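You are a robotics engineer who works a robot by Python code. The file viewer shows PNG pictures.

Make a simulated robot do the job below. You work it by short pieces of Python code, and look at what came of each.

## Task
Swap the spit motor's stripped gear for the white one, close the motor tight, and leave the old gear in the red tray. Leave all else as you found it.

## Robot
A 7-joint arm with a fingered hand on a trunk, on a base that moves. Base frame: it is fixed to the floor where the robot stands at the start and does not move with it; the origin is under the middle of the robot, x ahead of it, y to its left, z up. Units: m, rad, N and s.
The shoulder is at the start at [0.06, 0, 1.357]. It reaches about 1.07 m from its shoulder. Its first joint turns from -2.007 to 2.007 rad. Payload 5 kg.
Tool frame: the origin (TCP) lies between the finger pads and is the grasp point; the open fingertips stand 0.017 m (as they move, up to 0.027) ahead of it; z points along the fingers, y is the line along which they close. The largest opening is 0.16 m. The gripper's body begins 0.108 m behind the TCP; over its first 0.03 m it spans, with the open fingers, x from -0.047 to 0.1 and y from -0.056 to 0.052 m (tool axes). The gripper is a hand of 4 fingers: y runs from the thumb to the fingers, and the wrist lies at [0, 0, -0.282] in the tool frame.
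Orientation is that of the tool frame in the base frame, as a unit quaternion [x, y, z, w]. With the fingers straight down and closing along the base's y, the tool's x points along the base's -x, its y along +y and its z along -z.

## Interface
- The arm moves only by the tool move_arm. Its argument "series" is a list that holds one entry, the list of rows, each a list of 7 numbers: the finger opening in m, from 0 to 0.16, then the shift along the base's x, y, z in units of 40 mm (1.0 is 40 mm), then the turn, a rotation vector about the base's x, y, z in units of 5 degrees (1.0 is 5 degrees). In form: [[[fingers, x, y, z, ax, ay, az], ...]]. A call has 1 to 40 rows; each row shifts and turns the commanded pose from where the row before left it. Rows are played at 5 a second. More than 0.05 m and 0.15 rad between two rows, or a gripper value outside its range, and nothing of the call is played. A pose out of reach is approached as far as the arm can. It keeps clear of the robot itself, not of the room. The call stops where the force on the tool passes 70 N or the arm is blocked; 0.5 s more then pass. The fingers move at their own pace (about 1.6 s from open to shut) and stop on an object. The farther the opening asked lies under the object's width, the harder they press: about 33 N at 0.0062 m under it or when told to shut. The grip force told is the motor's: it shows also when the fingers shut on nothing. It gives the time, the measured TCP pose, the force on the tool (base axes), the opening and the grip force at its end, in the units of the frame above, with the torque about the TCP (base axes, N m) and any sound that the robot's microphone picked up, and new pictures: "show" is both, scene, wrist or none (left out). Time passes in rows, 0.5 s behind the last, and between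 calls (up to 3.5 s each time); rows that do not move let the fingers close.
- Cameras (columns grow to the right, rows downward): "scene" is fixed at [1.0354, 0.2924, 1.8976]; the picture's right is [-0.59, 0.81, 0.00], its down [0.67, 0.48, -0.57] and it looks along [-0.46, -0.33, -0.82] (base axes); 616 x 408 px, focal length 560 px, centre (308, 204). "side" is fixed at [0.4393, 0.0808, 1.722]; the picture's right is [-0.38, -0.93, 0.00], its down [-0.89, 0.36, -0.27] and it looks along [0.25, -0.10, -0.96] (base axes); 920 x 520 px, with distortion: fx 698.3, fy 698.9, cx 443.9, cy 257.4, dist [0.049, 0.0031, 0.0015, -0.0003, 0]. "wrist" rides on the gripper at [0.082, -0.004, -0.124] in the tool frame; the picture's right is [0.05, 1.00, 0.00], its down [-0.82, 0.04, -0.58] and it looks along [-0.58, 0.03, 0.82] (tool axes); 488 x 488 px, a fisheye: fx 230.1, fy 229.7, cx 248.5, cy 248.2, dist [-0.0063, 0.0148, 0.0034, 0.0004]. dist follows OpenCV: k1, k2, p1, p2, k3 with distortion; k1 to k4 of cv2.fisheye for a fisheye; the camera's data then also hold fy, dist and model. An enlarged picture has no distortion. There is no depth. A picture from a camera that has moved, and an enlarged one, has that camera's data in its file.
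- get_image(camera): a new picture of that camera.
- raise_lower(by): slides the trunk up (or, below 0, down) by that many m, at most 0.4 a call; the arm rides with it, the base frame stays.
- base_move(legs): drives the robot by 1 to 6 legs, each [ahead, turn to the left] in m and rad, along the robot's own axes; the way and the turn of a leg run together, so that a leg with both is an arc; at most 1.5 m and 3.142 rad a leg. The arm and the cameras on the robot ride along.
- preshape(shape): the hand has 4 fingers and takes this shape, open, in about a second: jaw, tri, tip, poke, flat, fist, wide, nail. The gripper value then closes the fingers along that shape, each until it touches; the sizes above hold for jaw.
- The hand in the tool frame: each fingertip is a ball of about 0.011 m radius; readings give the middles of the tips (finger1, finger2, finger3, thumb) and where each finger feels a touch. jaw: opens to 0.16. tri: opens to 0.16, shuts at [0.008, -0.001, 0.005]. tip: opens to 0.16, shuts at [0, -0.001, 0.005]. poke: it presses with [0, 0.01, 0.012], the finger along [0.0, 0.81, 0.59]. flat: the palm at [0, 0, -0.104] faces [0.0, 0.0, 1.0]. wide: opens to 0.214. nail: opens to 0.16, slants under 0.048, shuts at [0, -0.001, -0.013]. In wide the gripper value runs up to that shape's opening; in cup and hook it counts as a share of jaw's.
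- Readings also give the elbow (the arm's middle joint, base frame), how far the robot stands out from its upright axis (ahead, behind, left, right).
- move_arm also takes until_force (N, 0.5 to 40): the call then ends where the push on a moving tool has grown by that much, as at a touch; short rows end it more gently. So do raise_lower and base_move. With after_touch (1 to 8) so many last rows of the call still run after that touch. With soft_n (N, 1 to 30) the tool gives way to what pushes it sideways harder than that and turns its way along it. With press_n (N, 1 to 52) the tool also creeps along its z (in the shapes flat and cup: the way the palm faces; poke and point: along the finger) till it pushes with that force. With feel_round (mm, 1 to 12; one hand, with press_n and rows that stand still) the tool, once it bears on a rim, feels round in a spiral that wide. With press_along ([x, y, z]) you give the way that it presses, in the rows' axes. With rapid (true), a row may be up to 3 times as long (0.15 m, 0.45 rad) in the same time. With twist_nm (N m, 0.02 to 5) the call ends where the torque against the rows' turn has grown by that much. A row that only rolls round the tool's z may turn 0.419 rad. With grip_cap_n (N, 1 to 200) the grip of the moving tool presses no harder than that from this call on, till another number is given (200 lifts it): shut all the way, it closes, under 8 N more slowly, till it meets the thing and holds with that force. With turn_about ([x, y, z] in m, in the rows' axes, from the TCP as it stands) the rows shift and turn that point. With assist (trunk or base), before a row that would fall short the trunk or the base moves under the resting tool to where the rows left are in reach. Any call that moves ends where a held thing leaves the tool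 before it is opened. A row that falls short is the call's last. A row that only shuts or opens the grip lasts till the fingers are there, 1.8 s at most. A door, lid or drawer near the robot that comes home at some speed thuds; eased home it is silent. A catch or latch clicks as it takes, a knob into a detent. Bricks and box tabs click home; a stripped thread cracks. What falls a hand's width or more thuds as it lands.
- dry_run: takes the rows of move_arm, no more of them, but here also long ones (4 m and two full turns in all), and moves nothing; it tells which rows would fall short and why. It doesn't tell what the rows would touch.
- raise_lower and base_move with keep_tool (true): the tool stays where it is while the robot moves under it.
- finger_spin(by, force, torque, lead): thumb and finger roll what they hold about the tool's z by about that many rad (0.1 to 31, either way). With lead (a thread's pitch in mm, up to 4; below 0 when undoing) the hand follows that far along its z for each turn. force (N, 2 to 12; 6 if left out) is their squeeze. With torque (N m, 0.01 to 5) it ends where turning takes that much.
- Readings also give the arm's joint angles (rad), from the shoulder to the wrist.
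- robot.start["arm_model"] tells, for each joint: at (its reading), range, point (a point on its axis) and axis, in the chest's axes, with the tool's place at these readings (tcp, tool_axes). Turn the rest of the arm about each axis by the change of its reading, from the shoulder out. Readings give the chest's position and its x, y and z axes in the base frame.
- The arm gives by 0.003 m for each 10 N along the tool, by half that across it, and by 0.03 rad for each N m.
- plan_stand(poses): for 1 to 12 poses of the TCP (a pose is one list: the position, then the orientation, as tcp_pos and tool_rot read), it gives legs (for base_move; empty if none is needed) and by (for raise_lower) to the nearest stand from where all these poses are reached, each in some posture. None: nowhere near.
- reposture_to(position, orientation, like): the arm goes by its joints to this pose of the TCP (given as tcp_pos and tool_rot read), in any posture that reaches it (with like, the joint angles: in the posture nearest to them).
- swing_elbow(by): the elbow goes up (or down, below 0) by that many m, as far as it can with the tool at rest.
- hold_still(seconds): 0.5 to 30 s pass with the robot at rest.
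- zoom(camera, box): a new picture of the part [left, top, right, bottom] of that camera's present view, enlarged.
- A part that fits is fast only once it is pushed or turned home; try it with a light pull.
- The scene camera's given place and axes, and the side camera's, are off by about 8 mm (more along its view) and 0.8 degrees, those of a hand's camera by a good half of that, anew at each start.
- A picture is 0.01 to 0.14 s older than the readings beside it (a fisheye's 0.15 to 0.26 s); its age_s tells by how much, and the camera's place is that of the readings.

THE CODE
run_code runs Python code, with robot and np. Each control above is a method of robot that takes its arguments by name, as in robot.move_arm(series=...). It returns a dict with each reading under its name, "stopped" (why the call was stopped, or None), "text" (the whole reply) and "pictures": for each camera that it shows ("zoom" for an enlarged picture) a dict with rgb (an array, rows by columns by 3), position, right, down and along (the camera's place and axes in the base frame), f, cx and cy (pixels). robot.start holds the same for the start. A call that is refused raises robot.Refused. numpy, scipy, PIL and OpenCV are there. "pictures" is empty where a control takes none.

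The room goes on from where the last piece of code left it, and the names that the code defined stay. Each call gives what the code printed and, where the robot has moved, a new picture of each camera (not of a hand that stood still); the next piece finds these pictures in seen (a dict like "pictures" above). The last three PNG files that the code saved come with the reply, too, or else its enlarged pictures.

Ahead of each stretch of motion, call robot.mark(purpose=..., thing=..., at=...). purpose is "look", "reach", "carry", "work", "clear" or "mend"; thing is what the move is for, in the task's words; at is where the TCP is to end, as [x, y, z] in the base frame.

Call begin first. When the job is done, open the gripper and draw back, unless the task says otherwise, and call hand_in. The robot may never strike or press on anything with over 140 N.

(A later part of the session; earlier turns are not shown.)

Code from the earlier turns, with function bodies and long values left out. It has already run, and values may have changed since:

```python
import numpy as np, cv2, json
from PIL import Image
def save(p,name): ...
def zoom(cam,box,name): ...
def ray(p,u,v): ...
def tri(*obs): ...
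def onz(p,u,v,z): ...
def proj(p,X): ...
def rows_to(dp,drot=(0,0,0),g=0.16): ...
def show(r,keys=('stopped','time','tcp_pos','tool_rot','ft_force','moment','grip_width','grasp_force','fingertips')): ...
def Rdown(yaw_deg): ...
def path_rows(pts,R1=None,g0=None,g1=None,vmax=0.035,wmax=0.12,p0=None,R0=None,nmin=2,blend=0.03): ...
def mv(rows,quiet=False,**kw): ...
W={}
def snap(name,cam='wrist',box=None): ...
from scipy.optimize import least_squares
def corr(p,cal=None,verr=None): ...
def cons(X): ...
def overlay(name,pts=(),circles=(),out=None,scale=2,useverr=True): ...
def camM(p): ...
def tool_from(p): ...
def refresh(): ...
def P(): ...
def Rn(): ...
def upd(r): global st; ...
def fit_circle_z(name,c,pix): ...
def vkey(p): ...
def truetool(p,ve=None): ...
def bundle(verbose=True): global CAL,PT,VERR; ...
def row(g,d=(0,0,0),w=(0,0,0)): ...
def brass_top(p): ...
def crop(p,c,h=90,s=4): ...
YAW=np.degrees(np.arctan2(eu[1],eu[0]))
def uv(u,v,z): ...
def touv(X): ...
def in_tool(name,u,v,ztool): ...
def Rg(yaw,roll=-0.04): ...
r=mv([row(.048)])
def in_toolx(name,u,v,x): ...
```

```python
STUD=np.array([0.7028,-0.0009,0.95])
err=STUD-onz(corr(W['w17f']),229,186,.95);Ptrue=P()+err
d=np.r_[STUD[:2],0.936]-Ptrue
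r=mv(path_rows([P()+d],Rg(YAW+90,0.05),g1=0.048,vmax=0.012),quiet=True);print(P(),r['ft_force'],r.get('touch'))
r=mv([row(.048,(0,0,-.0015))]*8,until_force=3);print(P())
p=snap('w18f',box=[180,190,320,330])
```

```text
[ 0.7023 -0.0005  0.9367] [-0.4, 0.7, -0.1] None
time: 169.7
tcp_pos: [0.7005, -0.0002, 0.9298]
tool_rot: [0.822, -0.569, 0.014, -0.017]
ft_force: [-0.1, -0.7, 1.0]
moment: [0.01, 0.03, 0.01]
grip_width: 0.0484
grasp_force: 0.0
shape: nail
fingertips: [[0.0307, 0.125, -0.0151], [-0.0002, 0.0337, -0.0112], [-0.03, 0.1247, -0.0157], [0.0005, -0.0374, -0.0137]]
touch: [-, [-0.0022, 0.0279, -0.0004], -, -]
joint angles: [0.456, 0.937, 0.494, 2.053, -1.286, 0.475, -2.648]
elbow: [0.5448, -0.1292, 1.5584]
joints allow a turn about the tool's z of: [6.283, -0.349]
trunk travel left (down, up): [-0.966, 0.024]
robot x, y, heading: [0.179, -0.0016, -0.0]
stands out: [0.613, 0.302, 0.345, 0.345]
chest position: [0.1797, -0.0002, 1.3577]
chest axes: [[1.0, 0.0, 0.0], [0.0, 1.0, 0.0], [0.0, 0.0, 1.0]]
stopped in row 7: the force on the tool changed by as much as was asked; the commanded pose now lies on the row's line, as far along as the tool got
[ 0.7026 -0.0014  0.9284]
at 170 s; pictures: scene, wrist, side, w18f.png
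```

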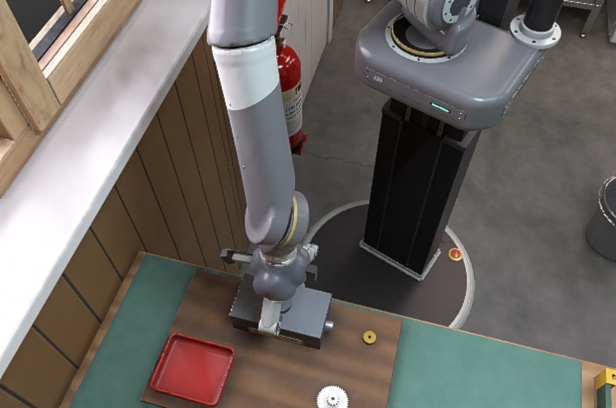

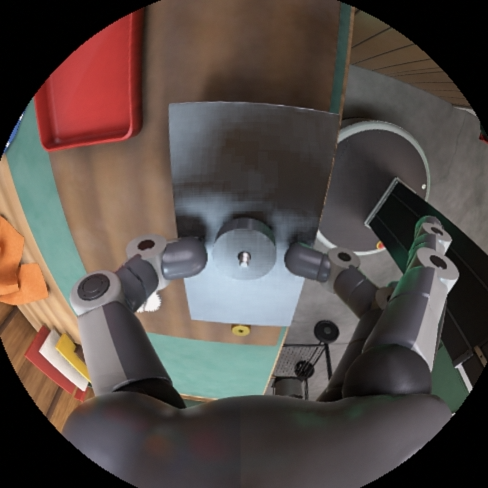

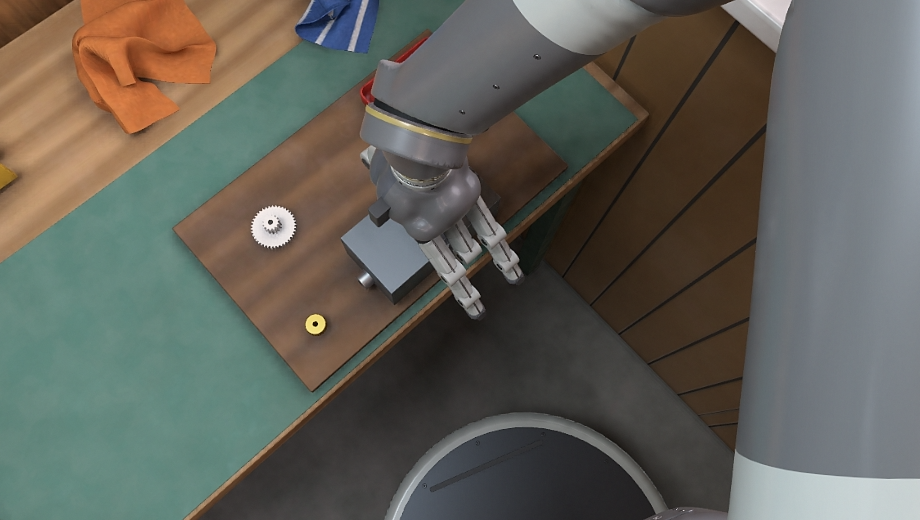

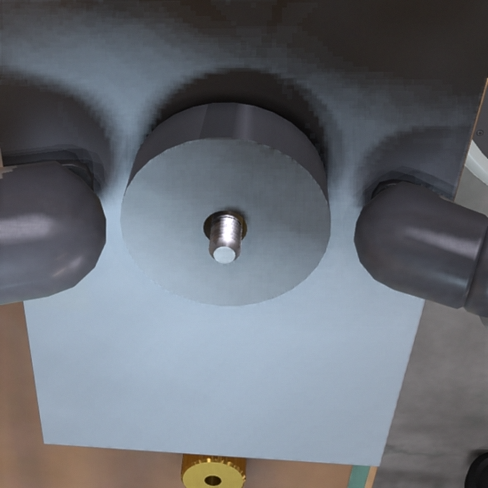

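```python
print('pads',in_toolx('w18f',106,228,0),in_toolx('w18f',355,240,0))
for z in (-.012,-.013,-.014,-.015):
    a=in_tool('w18f',121,216,z);b=in_tool('w18f',330,220,z);c=in_tool('w18f',226,138,z);e=in_tool('w18f',225,305,z)
    print(z,(c+e)/2,np.linalg.norm(a-b),np.linalg.norm(c-e))
s=onz(corr(W['w18f']),224.5,254.5,.95);print(s,STUD-s)
```

```text
pads [ 0.     -0.0239 -0.0151] [ 0.      0.0236 -0.0158]
-0.012 [-0.0013 -0.0012 -0.012 ] 0.040418065481605876 0.04072258048419219
-0.013 [-0.0005 -0.0012 -0.013 ] 0.04006752564667817 0.04036939963620591
-0.014 [ 0.0002 -0.0012 -0.014 ] 0.03971698581175046 0.04001621878821962
-0.015 [ 0.001  -0.0012 -0.015 ] 0.03936644597682275 0.03966303794023333
[ 0.7029 -0.0011  0.95  ] [-0.0001  0.0002  0.    ]
at 170 s; pictures: none, as the robot has not moved
```

```python
ty=Rn().apply([0,1,0]);ty[2]=0
r=mv([row(.048,-0.001*ty),row(.048),row(.048),row(.048)],press_n=4);print(P())
r=mv([row(0.0),row(0.0)],press_n=4,grip_cap_n=10);print(P())
p=snap('w19f',box=[180,190,320,330])
```

```text
time: 170.7
tcp_pos: [0.7014, -0.0006, 0.9296]
tool_rot: [0.821, -0.571, 0.013, -0.016]
ft_force: [0.0, -0.6, 4.3]
mean force: [-0.28, -0.67, 3.15]
moment: [-0.06, 0.14, 0.03]
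grip_width: 0.0484
grasp_force: 0.1
shape: nail
fingertips: [[0.0307, 0.125, -0.0151], [-0.0008, 0.0351, -0.0125], [-0.03, 0.1247, -0.0157], [0.0005, -0.0374, -0.0137]]
touch: [-, [-0.0016, 0.0293, -0.0012], -, -]
joint angles: [0.454, 0.939, 0.497, 2.049, -1.283, 0.48, -2.653]
elbow: [0.549, -0.1307, 1.5567]
joints allow a turn about the tool's z of: [6.283, -0.349]
trunk travel left (down, up): [-0.966, 0.024]
robot x, y, heading: [0.179, -0.0016, -0.0]
stands out: [0.614, 0.302, 0.345, 0.345]
chest position: [0.1796, -0.0002, 1.3578]
chest axes: [[1.0, 0.0, 0.0001], [0.0, 1.0, 0.0], [-0.0001, 0.0, 1.0]]
[ 0.7019 -0.      0.9283]
time: 173.0
tcp_pos: [0.7013, -0.0008, 0.9274]
tool_rot: [0.821, -0.57, 0.015, -0.016]
ft_force: [0.5, 0.0, 3.4]
mean force: [-0.24, 0.22, 3.39]
moment: [-0.02, 0.06, 0.03]
grip_width: 0.0358
grasp_force: 10.2
shape: nail
fingertips: [[0.0298, 0.0949, 0.0044], [0.0005, 0.027, -0.0121], [-0.0302, 0.0983, 0.003], [-0.0001, -0.0311, -0.0143]]
touch: [-, [0.001, 0.0214, -0.0097], -, [0.002, -0.0205, -0.0137]]
joint angles: [0.45, 0.942, 0.492, 2.049, -1.288, 0.473, -2.644]
elbow: [0.5477, -0.1268, 1.5566]
joints allow a turn about the tool's z of: [6.283, -0.349]
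trunk travel left (down, up): [-0.966, 0.024]
robot x, y, heading: [0.179, -0.0016, -0.0]
stands out: [0.612, 0.302, 0.345, 0.345]
chest position: [0.1796, -0.0001, 1.3578]
chest axes: [[1.0, 0.0, 0.0001], [0.0, 1.0, -0.0001], [-0.0001, 0.0001, 1.0]]
[0.7031 0.0005 0.9266]
at 173 s; pictures: scene, wrist, side, w19f.png
```

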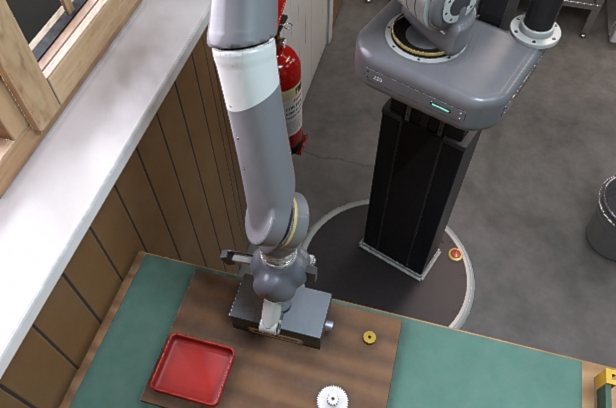

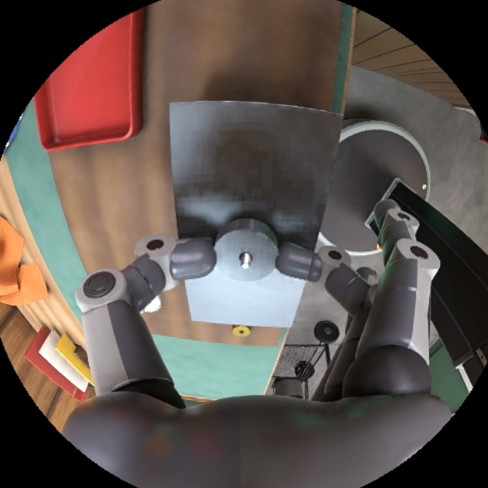

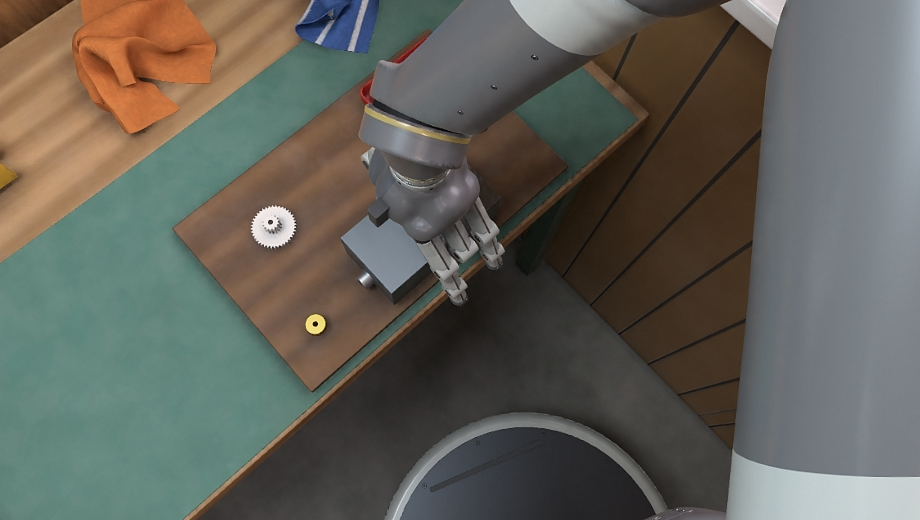

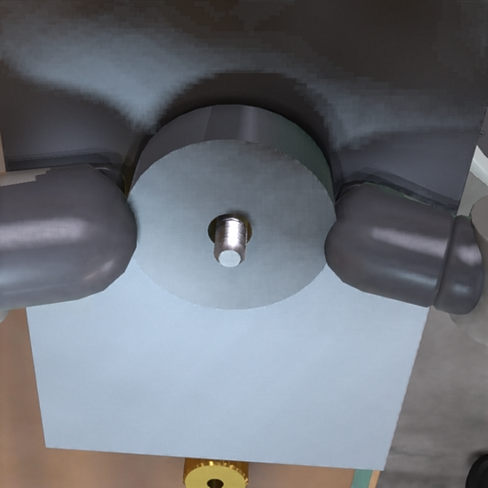

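```python
LIDGRASP=(P(),Rn(),r['tcp_pos'])
robot.mark(purpose='carry',thing="spit motor's lid",at=list(uv(-0.01,0.34,0.865)))
r=mv([row(0,(0,0,.002))]*2+[row(0,(0,0,.003))]*2+[row(0)]*3,until_force=10);print(P())
p=snap('w20f',box=[180,190,320,330])
p=snap('sc20','scene',box=[215,255,355,365])
```

```text
time: 174.6
tcp_pos: [0.7023, -0.0014, 0.9357]
tool_rot: [0.821, -0.571, 0.015, -0.018]
ft_force: [0.2, 0.3, -1.6]
mean force: [0.07, 0.06, -1.86]
moment: [0.06, 0.01, 0.01]
grip_width: 0.0355
grasp_force: 10.2
shape: nail
fingertips: [[0.0298, 0.0949, 0.0044], [-0.0001, 0.0269, -0.012], [-0.0301, 0.0967, 0.0044], [0.0002, -0.0315, -0.0133]]
touch: [-, [0.0012, 0.0183, -0.0112], -, [0.002, -0.0214, -0.013]]
joint angles: [0.464, 0.925, 0.508, 2.056, -1.272, 0.485, -2.665]
elbow: [0.5433, -0.1295, 1.5595]
joints allow a turn about the tool's z of: [6.283, -0.349]
trunk travel left (down, up): [-0.966, 0.024]
robot x, y, heading: [0.179, -0.0016, -0.0]
stands out: [0.612, 0.302, 0.345, 0.345]
chest position: [0.1799, -0.0002, 1.3577]
chest axes: [[1.0, 0.0, -0.0002], [0.0, 1.0, 0.0], [0.0002, 0.0, 1.0]]
[0.7029 0.     0.9356]
at 175 s; pictures: scene, wrist, side, w20f.png, sc20.png
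```

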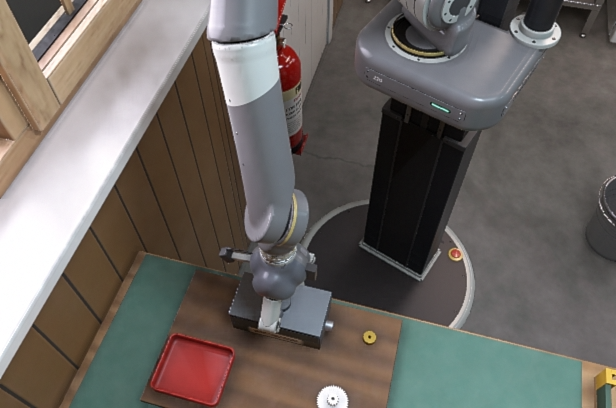

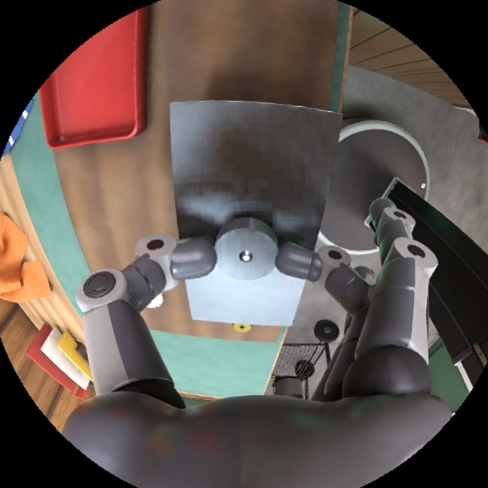

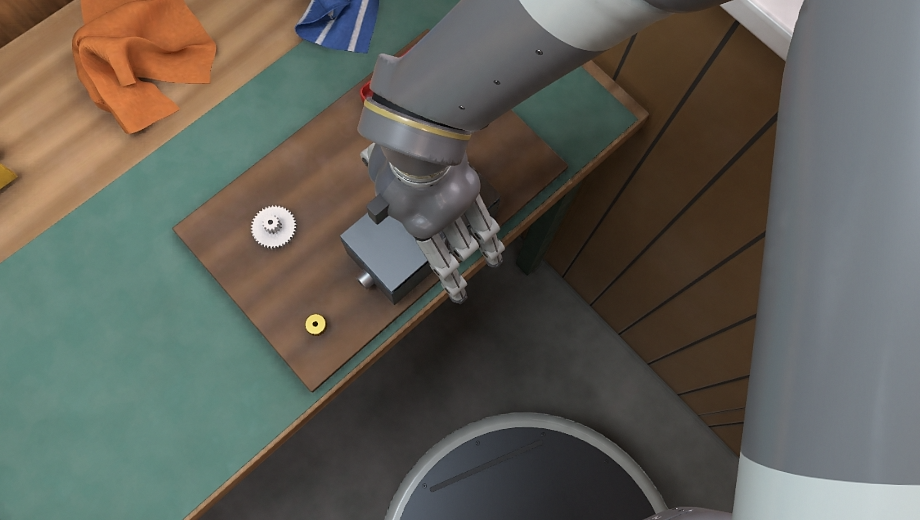

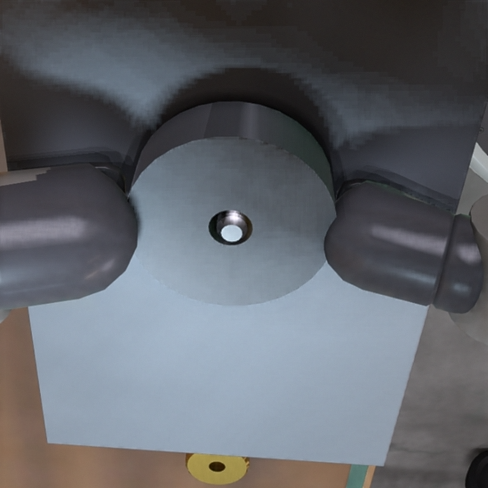

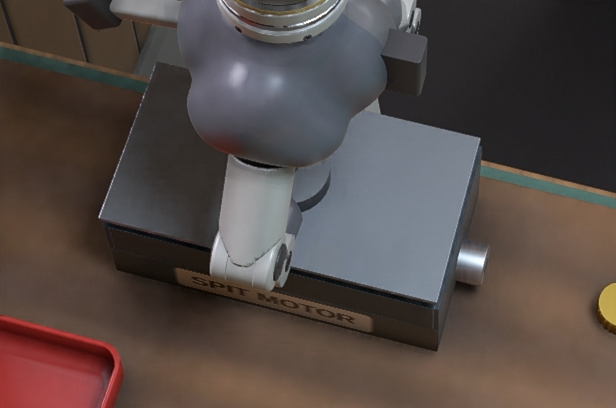

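```python
p=corr(W['sd0'])
for px in ((184,519),(648,116),(195,519),(313,420)): print(touv(onz(p,*px,0.852)))
p=corr(W['s_c2'])
for px in ((540,518),(553,518),(920,192),(920,182)): print(touv(onz(p,*px,0.852)))
LIDP=uv(-0.014,0.345,0.853)
p0=P()
rows=path_rows([p0+[0,0,.05],np.r_[LIDP[:2],p0[2]+.05],np.r_[LIDP[:2],0.895]],None,g1=0.0,vmax=0.022,blend=0.03)
print(len(rows),robot.dry_run(series=[rows])['text'])
```

```text
[-0.0665  0.4292  0.852 ]
[-0.0769 -0.3451  0.852 ]
[-0.0751  0.4201  0.852 ]
[-0.0813  0.2515  0.852 ]
[-0.0674  0.2502  0.852 ]
[-0.0715  0.2457  0.852 ]
[-0.0718  0.0123  0.852 ]
[-0.068   0.0088  0.852 ]
32 every row is in reach
fingertips at the last pose, as now bent (base frame): [[0.491, 0.255, 0.886], [0.543, 0.307, 0.906], [0.468, 0.311, 0.887], [0.597, 0.327, 0.911]]
at 175 s; pictures: scene, wrist, side
```

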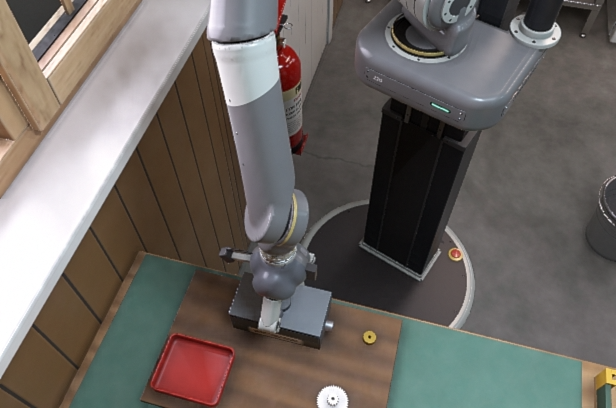

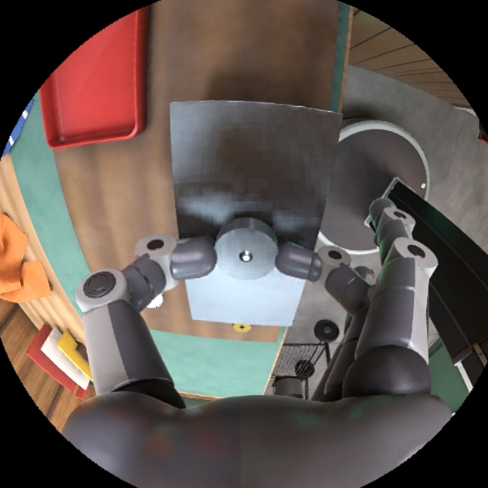

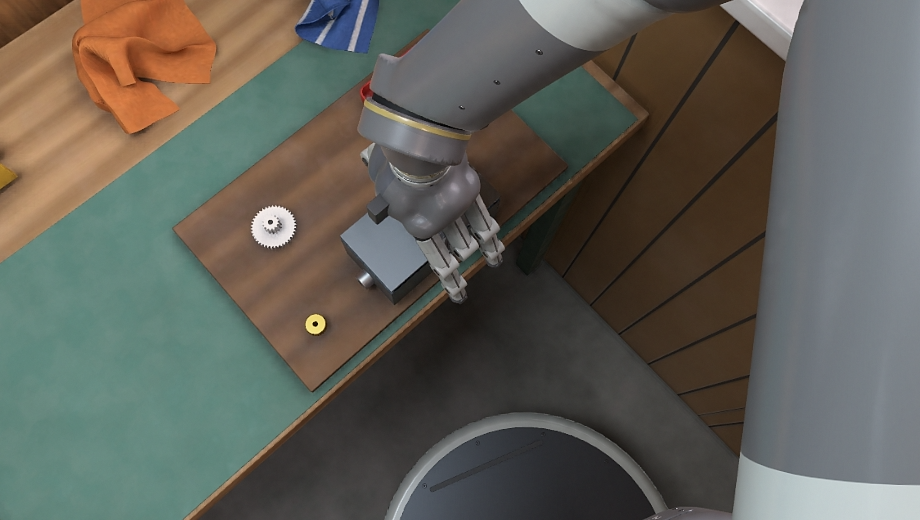

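```python
LIDP=uv(-0.008,0.345,0.853)
p0=P()
rows=path_rows([p0+[0,0,.055],np.r_[LIDP[:2],p0[2]+.05],np.r_[LIDP[:2],0.89]],None,g1=0.0,vmax=0.022,blend=0.025)
r=mv(rows+[row(0)]*2);print(P())
p=snap('w21f',box=[180,190,320,330])
p=snap('sc21','scene',box=[215,255,355,365])
```

```text
time: 181.7
tcp_pos: [0.5741, 0.3205, 0.8912]
tool_rot: [0.821, -0.57, 0.016, -0.02]
ft_force: [0.4, 0.6, -1.2]
mean force: [-0.17, 0.06, -1.86]
moment: [-0.01, 0.03, 0.01]
grip_width: 0.0351
grasp_force: 9.9
shape: nail
fingertips: [[0.0298, 0.0949, 0.0044], [-0.0001, 0.0269, -0.012], [-0.0301, 0.0967, 0.0044], [0.0002, -0.0315, -0.0133]]
touch: [-, [0.0021, 0.0191, -0.0114], -, [0.0023, -0.0207, -0.0124]]
joint angles: [-0.361, 1.03, 0.456, 2.007, -1.459, 0.476, -1.714]
elbow: [0.5594, 0.1396, 1.5266]
joints allow a turn about the tool's z of: [6.283, -1.222]
trunk travel left (down, up): [-0.966, 0.024]
robot x, y, heading: [0.179, -0.0016, -0.0]
stands out: [0.484, 0.302, 0.376, 0.345]
chest position: [0.1798, 0.0001, 1.3577]
chest axes: [[1.0, 0.0, -0.0001], [0.0, 1.0, -0.0002], [0.0001, 0.0002, 1.0]]
[0.5765 0.32   0.8897]
at 182 s; pictures: scene, wrist, side, w21f.png, sc21.png
```

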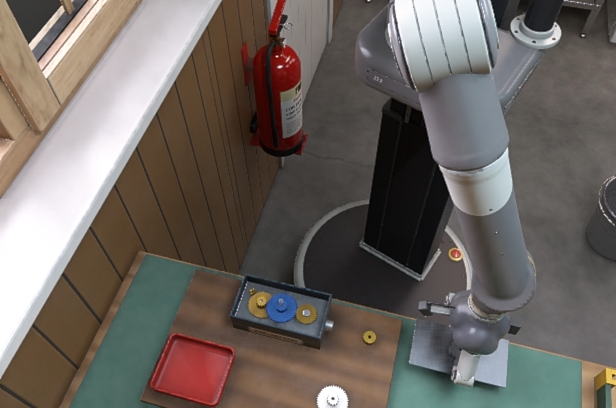

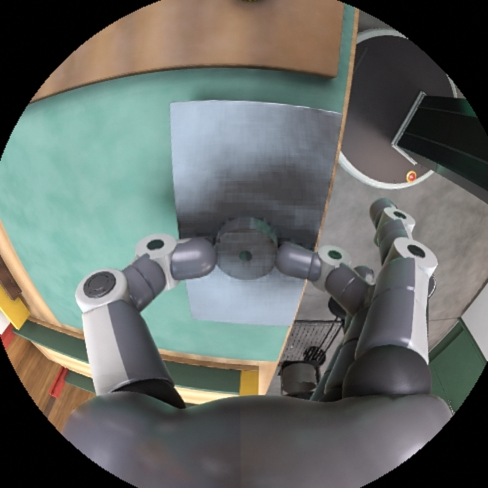

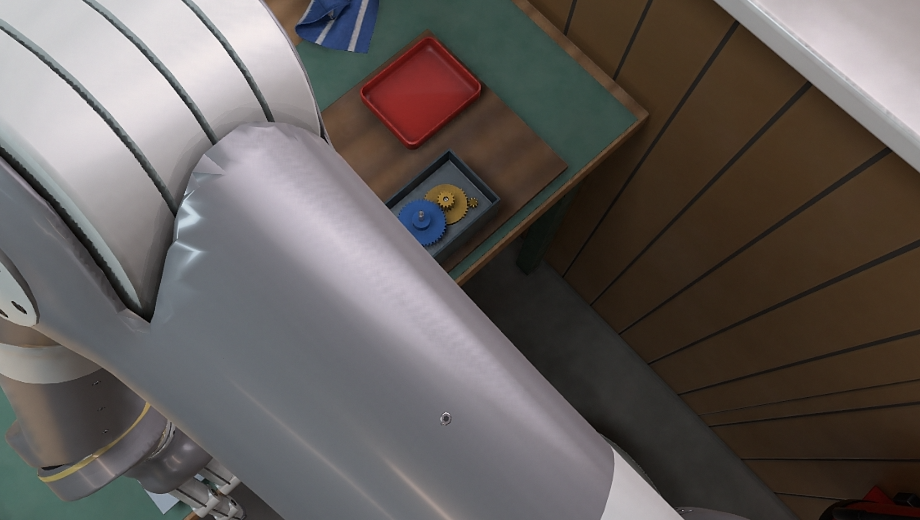

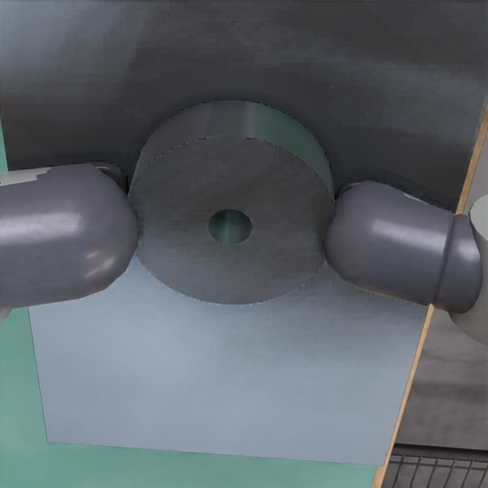

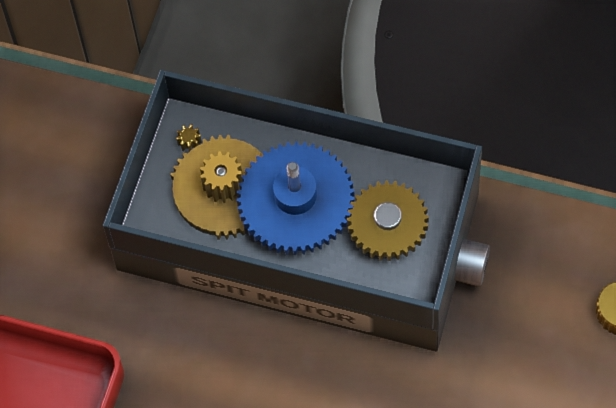

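```python
r=mv([row(0,(0,0,-.005))]*4+[row(0,(0,0,-.002))]*12,until_force=3);print(P())
LIDSET=(P(),Rn())
p=snap('g_sc','scene',box=[235,275,335,341])
p=snap('g_sd','side',box=[400,160,510,250])
p=snap('w22a',box=[130,85,350,350])
```

```text
time: 184.3
tcp_pos: [0.5747, 0.3203, 0.8605]
tool_rot: [0.821, -0.57, 0.016, -0.02]
ft_force: [-0.2, 0.9, -0.5]
moment: [0.0, 0.02, 0.01]
grip_width: 0.0352
grasp_force: 10.1
shape: nail
fingertips: [[0.0298, 0.0949, 0.0044], [-0.0001, 0.0269, -0.012], [-0.0301, 0.0967, 0.0044], [0.0002, -0.0315, -0.0133]]
touch: [-, [0.0023, 0.0188, -0.0124], -, [0.0026, -0.021, -0.0121]]
joint angles: [-0.379, 1.1, 0.431, 1.967, -1.539, 0.461, -1.641]
elbow: [0.569, 0.1482, 1.4982]
joints allow a turn about the tool's z of: [6.283, -1.222]
trunk travel left (down, up): [-0.967, 0.023]
robot x, y, heading: [0.179, -0.0016, -0.0]
stands out: [0.484, 0.302, 0.377, 0.345]
chest position: [0.1798, -0.0, 1.3583]
chest axes: [[1.0, 0.0, -0.0001], [0.0, 1.0, -0.0002], [0.0001, 0.0002, 1.0]]
stopped in row 11: the force on the tool changed by as much as was asked; the commanded pose now lies on the row's line, as far along as the tool got
[0.5762 0.3196 0.8605]
at 184 s; pictures: scene, wrist, side, g_sc.png, g_sd.png, w22a.png
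```

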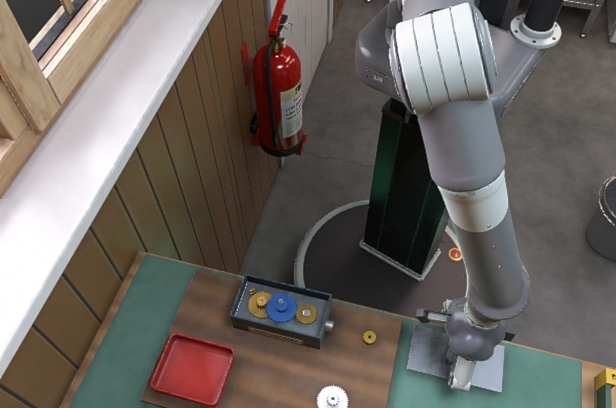

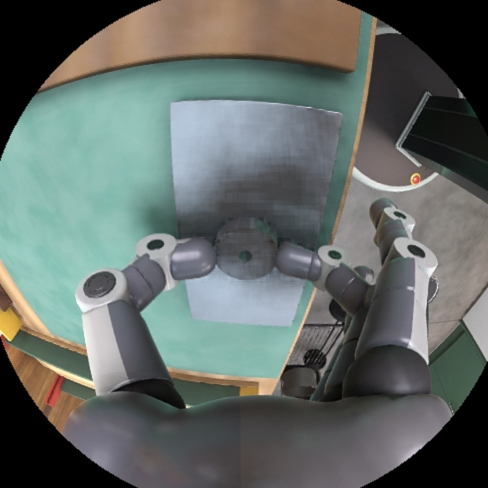

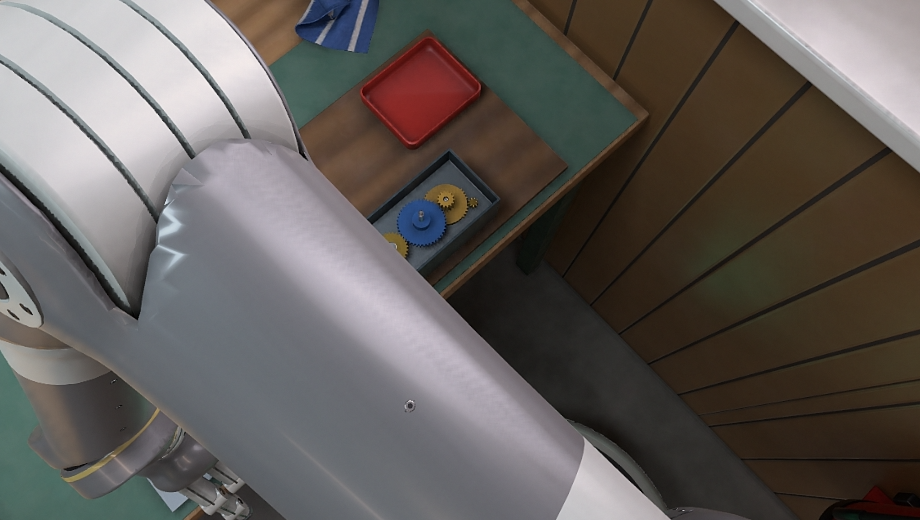

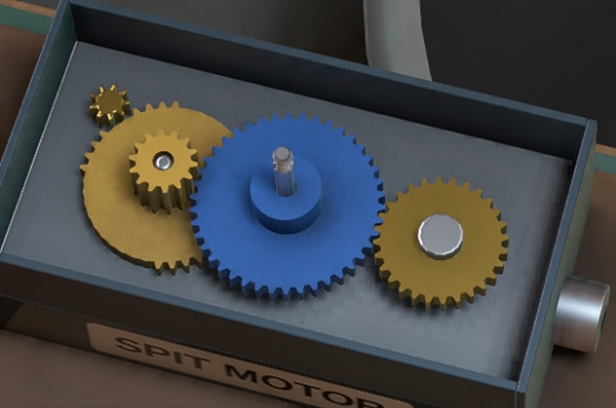

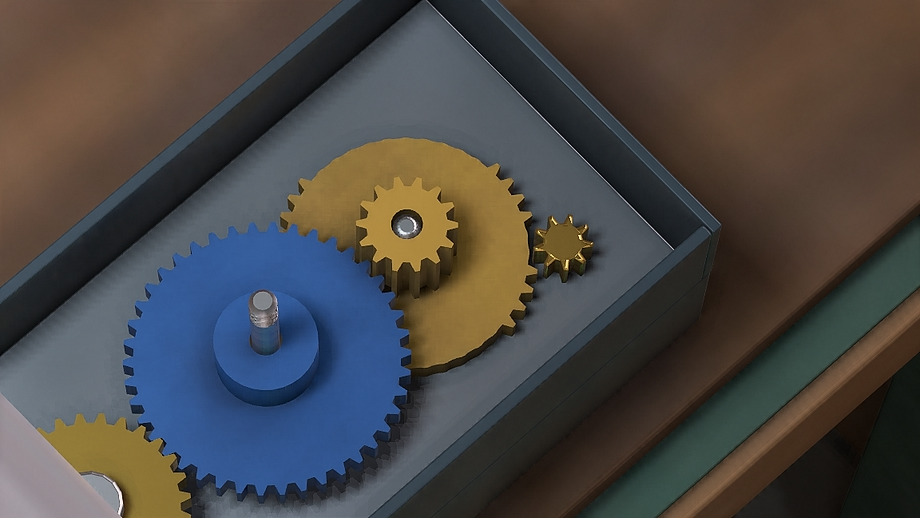

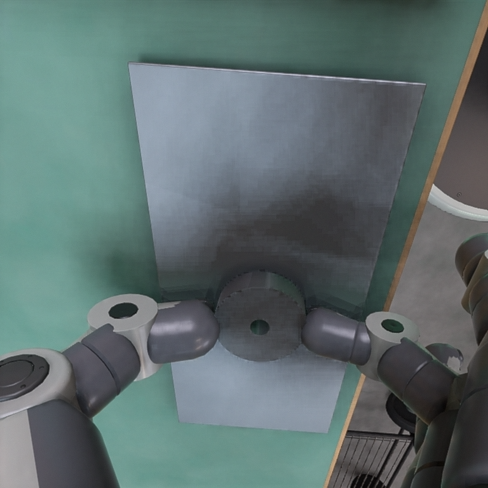

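```python
p=snap('g_sd1','side',box=[415,170,490,228])
p=snap('g_sc1','scene',box=[243,283,303,325])
p=snap('g_sc2','scene',box=[263,288,323,330])
for k in ('g_sc1','g_sc2'):
    Image.fromarray(W[k]['rgb']).resize((1232,816),Image.BICUBIC).save(k+'.png')
```

```text
at 184 s; pictures: g_sd1.png, g_sc1.png, g_sc2.png
```

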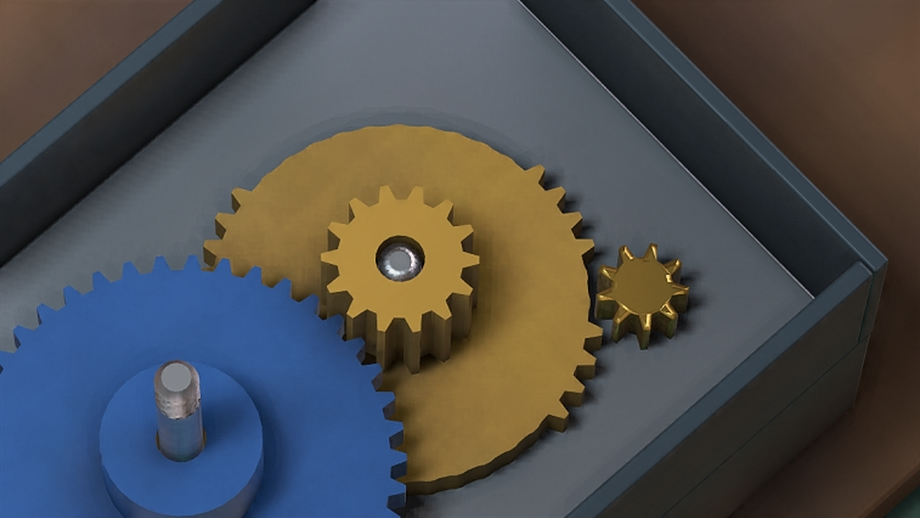

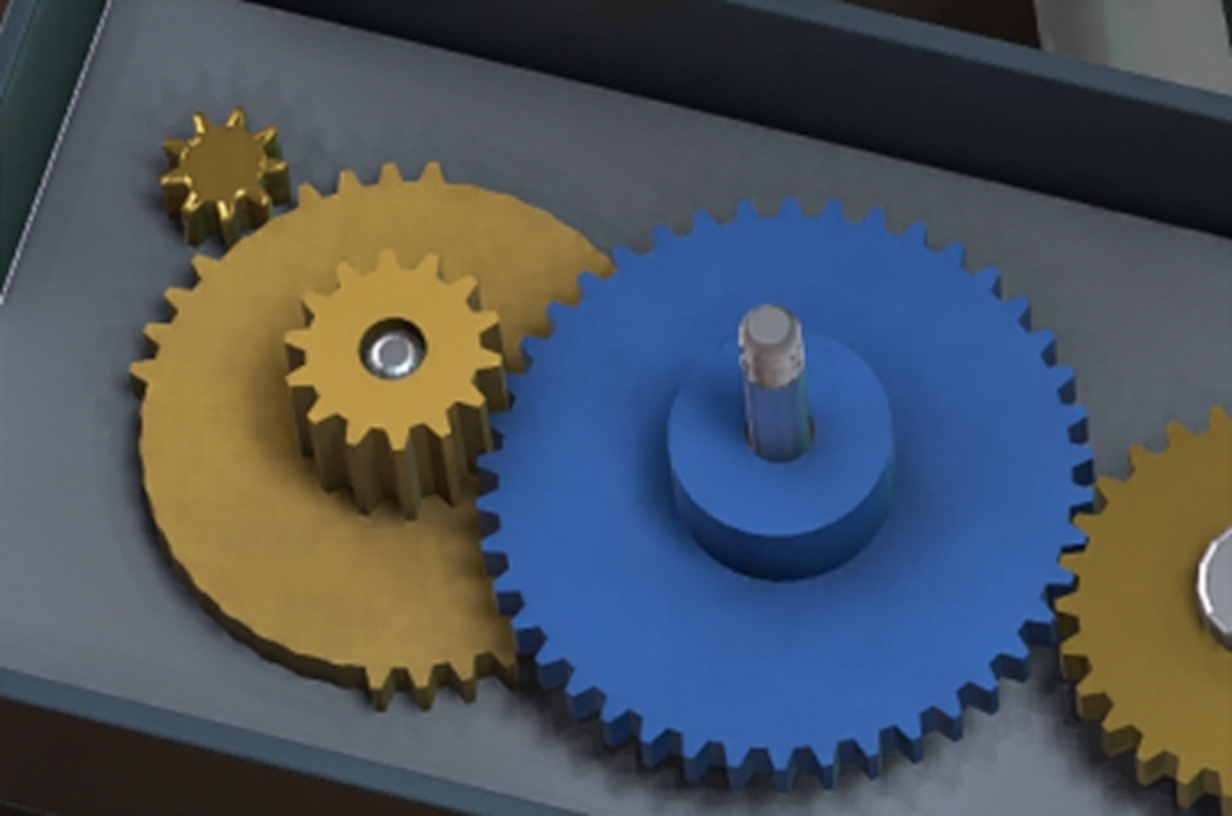

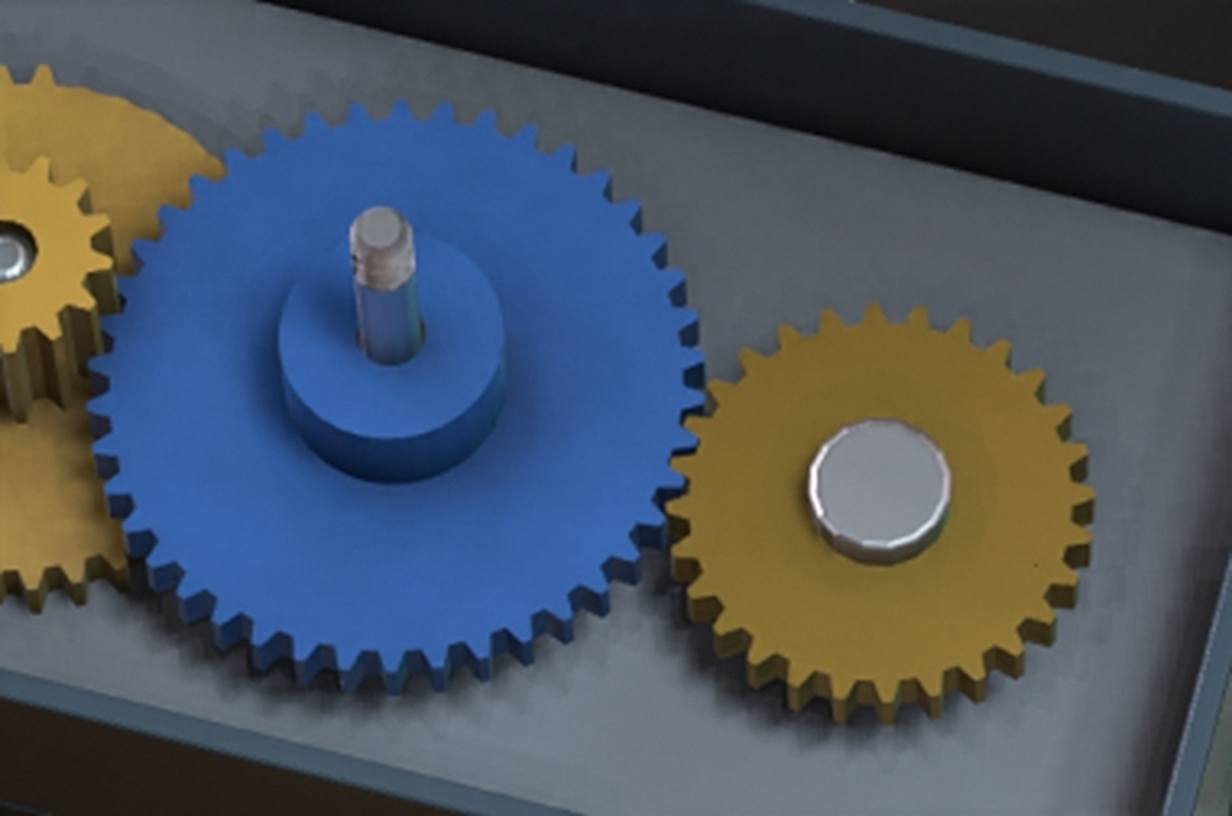

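```python
sd,sc,sc2,gsd,gsc=[corr(W[k]) for k in ('g_sd1','g_sc1','g_sc2','g_sd','g_sc')]
h=lambda u,v:((u+.5)/2-.5,(v+.5)/2-.5)
G={}
for n,o in dict(stud=[(sd,176,376),(sc,*h(770,327))],hubtop=[(sd,181,440),(sc,*h(780,432))],pintop=[(sd,399.5,262),(sc,*h(393,353))],
  piniontop=[(sd,400,259),(sc,*h(393,348))],drive=[(sd,642,285),(sc,*h(223,164))],
  tooth1=[(sd,542,166),(sc,*h(131,369))],tooth2=[(sd,232,189),(sc,*h(380,686))],floorB=[(sd,814,297),(gsc,77,41)],rimB=[(sd,887,260),(corr(W['sc21']),162,71)]).items():
    X,e=tri(*o);G[n]=X;print(n,X,touv(X),np.round(e[0],4))
def fitc(p,pix,c):
    def f(x): return [np.linalg.norm(onz(p,u,v,x[0])[:2]-c[:2])-x[1] for u,v in pix]
    s=least_squares(f,[c[2]-.01,.02]);return s.x,np.abs(s.fun).max()
print('hub',fitc(sc,[h(668,435),h(892,432),h(780,535),h(830,340)],G['hubtop']))
print('hub base',fitc(sc,[h(780,580),h(692,540),h(868,540)],G['hubtop']))
print('blue top',fitc(sc,[h(790,196),h(478,462),h(1092,450),h(785,763),h(990,268),h(552,308),h(990,685),h(580,697)],G['hubtop']))
print('blue bottom',fitc(sc,[h(785,792),h(738,791),h(600,733),h(997,708)],G['hubtop']))
print('pinion',fitc(sd,[(321,257),(480,261),(386,185),(415,332),(348,315),(452,202)],G['piniontop']))
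print('old top',fitc(sd,[(542,166),(232,189),(594,245),(601,332),(568,412),(204,246)],G['piniontop']))
```

```text
stud [ 0.7032 -0.0009  0.9498] [ 0.0013 -0.0001  0.9498] 0.0001
hubtop [ 0.703  -0.0011  0.9251] [ 0.001  -0.0001  0.9251] 0.0001
pintop [ 0.7169 -0.0386  0.9214] [ 0.0011 -0.0402  0.9214] 0.0001
piniontop [ 0.7168 -0.0386  0.9225] [ 0.001  -0.0402  0.9225] 0.0
drive [ 0.7058 -0.0704  0.9075] [-0.0203 -0.0662  0.9075] 0.0001
tooth1 [ 0.7281 -0.0648  0.9053] [ 0.0026 -0.0687  0.9053] 0.0
tooth2 [ 0.7409 -0.0232  0.9062] [ 0.029  -0.034   0.9062] 0.0001
floorB [ 0.6951 -0.0919  0.9083] [-0.0378 -0.0827  0.9083] 0.0002
rimB [ 0.6905 -0.0989  0.9257] [-0.0444 -0.0876  0.9257] 0.0005
hub (array([0.9252, 0.0109]), np.float64(0.00015341780067215302))
hub base (array([0.916 , 0.0114]), np.float64(0.00027449555910511944))
blue top (array([0.9148, 0.0302]), np.float64(0.00030482067284811135))
blue bottom (array([0.9053, 0.0292]), np.float64(0.00010134572678877074))
pinion (array([0.9227, 0.0109]), np.float64(4.395770771504527e-05))
old top (array([0.9062, 0.0284]), np.float64(0.0001735751556435662))
at 184 s; pictures: none, as the robot has not moved
```

```python
def projN(p,X):
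    D=X-p['position'];c=np.stack([D@p['right'],D@p['down'],D@p['along']],-1)
    return np.stack([p['cx']+p['f']*c[...,0]/c[...,2],p['cy']+p['f']*c[...,1]/c[...,2]],-1)
def rect(p,c,half=0.035,n=700,ex=None,ey=None):
    # top view: right = base x ... drawn as x to the right, y up
    ex=np.array([1.,0,0]) if ex is None else ex; ey=np.array([0,1.,0]) if ey is None else ey
    s=np.linspace(-half,half,n);X=np.array(c)+s[None,:,None]*ex-s[:,None,None]*ey
    m=projN(p,X).astype(np.float32);return cv2.remap(p['rgb'],m[...,0],m[...,1],cv2.INTER_CUBIC)
def ring(p,c,r,n=1440,ex=None,ey=None):
    ex=np.array([1.,0,0]) if ex is None else ex; ey=np.array([0,1.,0]) if ey is None else ey
    t=np.arange(n)*2*np.pi/n;X=np.array(c)+r*(np.cos(t)[:,None]*ex+np.sin(t)[:,None]*ey)
    m=projN(p,X).astype(np.float32);return t,cv2.remap(p['rgb'],m[None,:,0],m[None,:,1],cv2.INTER_LINEAR)[0].astype(float)
def phase(p,c,r,rin,Ns,tol=25,**k):
    t,a=ring(p,c,r,**k);_,b=ring(p,c,rin,**k)
    ref=np.median(b,0);s=np.exp(-(np.linalg.norm(a-ref,axis=1)/tol)**2);s-=s.mean()
    F={N:(s*np.exp(1j*N*t)).mean() for N in Ns};N=max(F,key=lambda n:abs(F[n]))
    return N,round(float(np.degrees(np.angle(F[N]))/N%(360/N)),2),round(abs(F[N]),3)
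STUD=np.r_[(G['stud'][:2]+G['hubtop'][:2])/2,0.95];PIN=G['pintop'].copy();DRV=G['drive'].copy()
OUT=onz(sc2,*h(880,503),0.915);print('out',OUT,touv(OUT))
at=lambda c,z:np.r_[c[:2],z]
for p in (sd,sc,gsd):
    print('pinion',phase(p,at(PIN,.9226),.0099,.007,range(8,20)),'drive',phase(p,at(DRV,.9075),.0066,.0055,range(7,14)),'blue',phase(p,at(STUD,.915),.029,.024,range(36,50)),'old',phase(p,at(PIN,.906),.0272,.02,range(36,46)))
print('out',phase(sc2,at(OUT,.915),.0205,.015,range(24,40)),phase(sc2,at(STUD,.915),.029,.024,range(36,50)))
ims=[rect(gsd,at(STUD,.915),.035,600),rect(sd,at(PIN,.9226),.015,600),rect(sd,at(DRV,.9075),.015,600),rect(sc2,at(OUT,.915),.035,600)]
for im in ims: cv2.drawMarker(im,(300,300),(255,0,0),cv2.MARKER_CROSS,600,1)
Image.fromarray(np.vstack([np.hstack(ims[:2]),np.hstack(ims[2:])])).save('rect.png')
WG=PT['gear'].copy();z3c=corr(W['z3'])
ims=[rect(z3c,at(WG,WG[2]-.0165),.035,600),rect(z3c,WG,.015,600)]
for im in ims: cv2.drawMarker(im,(300,300),(255,0,0),cv2.MARKER_CROSS,600,1)
Image.fromarray(np.hstack(ims)).save('rect2.png')
print('white',WG,phase(z3c,at(WG,WG[2]-.0165),.0272,.02,range(36,46)),phase(z3c,WG,.0099,.007,range(8,20)))
```

```text
out [0.6864 0.0457 0.915 ] [0.0016 0.0494 0.915 ]
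pinion (14, 15.25, np.float64(0.259)) drive (9, 3.0, np.float64(0.078)) blue (42, 1.4, np.float64(0.1)) old (40, 4.94, np.float64(0.071))
pinion (14, 15.4, np.float64(0.232)) drive (9, 2.67, np.float64(0.058)) blue (42, 1.41, np.float64(0.23)) old (40, 5.18, np.float64(0.064))
pinion (14, 15.26, np.float64(0.238)) drive (9, 1.94, np.float64(0.092)) blue (42, 1.45, np.float64(0.248)) old (40, 4.96, np.float64(0.063))
out (28, 11.34, np.float64(0.163)) (42, 1.42, np.float64(0.239))
white [0.7828 0.1711 0.8883] (40, 2.36, np.float64(0.221)) (14, 6.28, np.float64(0.229))
at 184 s; pictures: rect.png, rect2.png
```

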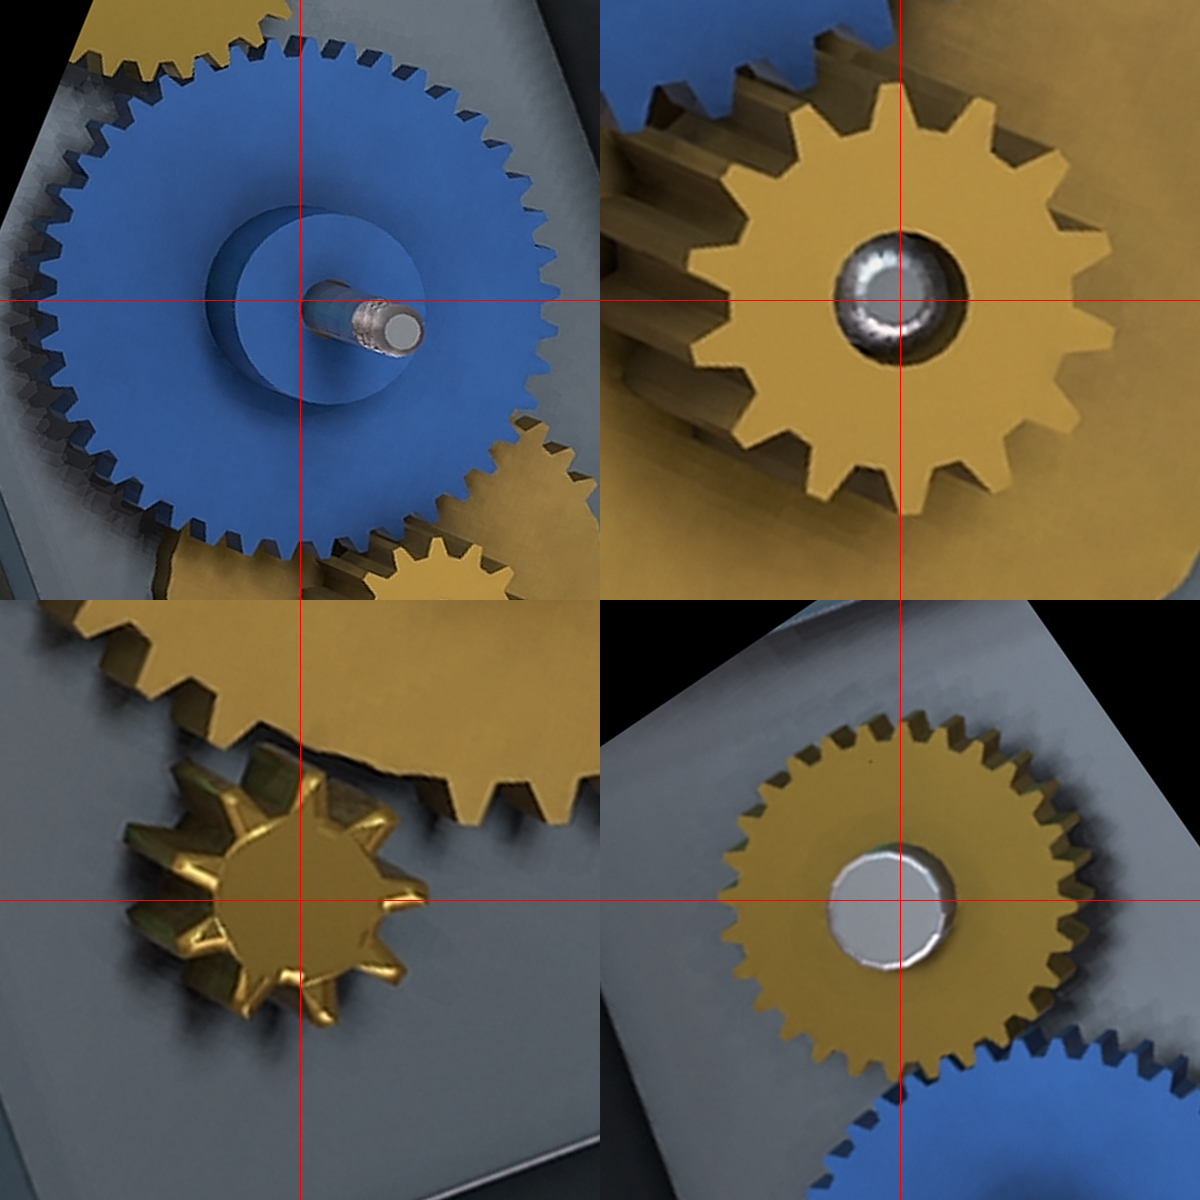

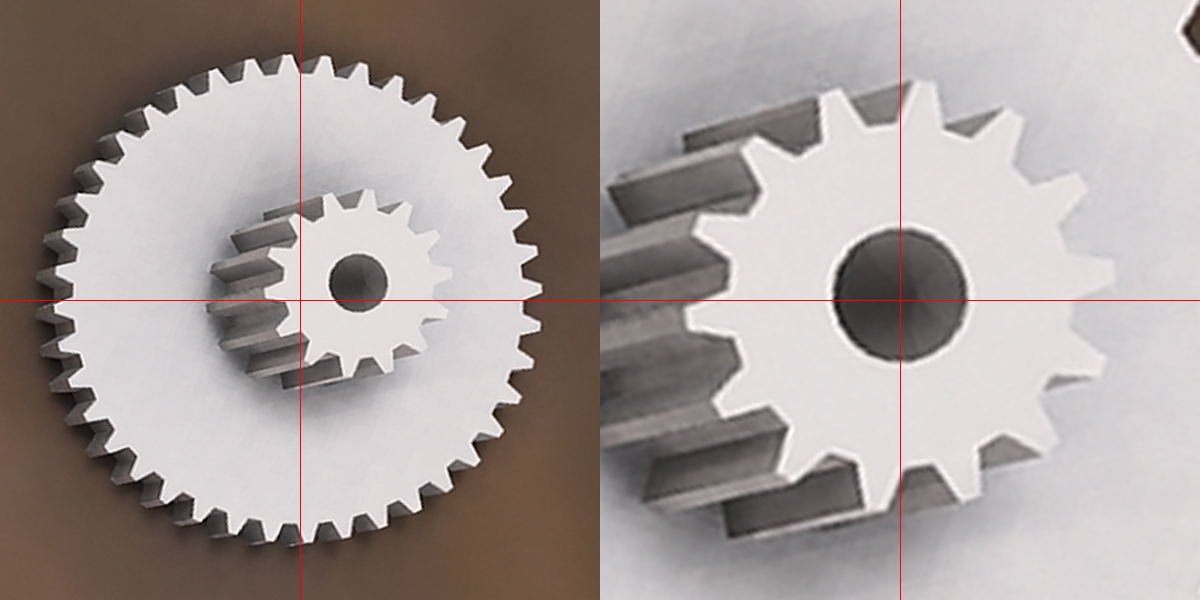

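```python
p=snap('w22');
print('nail .035: thumb DIP',in_toolx('w22',156,244,.0135),'PIP',in_toolx('w22',99,287,.0145),'finger DIP',in_toolx('w22',334,255,.012))
print('tip .0207: thumb DIP',in_toolx('w7f',5,235,.0135),'finger DIP',in_toolx('w7f',490,243,.012))
print('tip .034: thumb DIP',in_toolx('w12a',158,333,.0135),'finger DIP',in_toolx('w12a',396,339,.012))
print('thumb joint radius',np.linalg.norm(in_toolx('w22a',87,317,.0135)-in_toolx('w22a',158,310,.0135))/2,'finger',np.linalg.norm(in_toolx('w22a',366,322,.012)-in_toolx('w22a',418,328,.012))/2)
```

```text
nail .035: thumb DIP [ 0.0135 -0.053  -0.0231] PIP [ 0.0145 -0.0709 -0.062 ] finger DIP [ 0.012   0.0509 -0.0246]
tip .0207: thumb DIP [ 0.0135 -0.0331 -0.0202] finger DIP [ 0.012   0.0395 -0.0146]
tip .034: thumb DIP [ 0.0135 -0.0411 -0.0211] finger DIP [ 0.012   0.0458 -0.0162]
thumb joint radius 0.012508709391845712 finger 0.010105588489829698
at 184 s; pictures: w22.png
```

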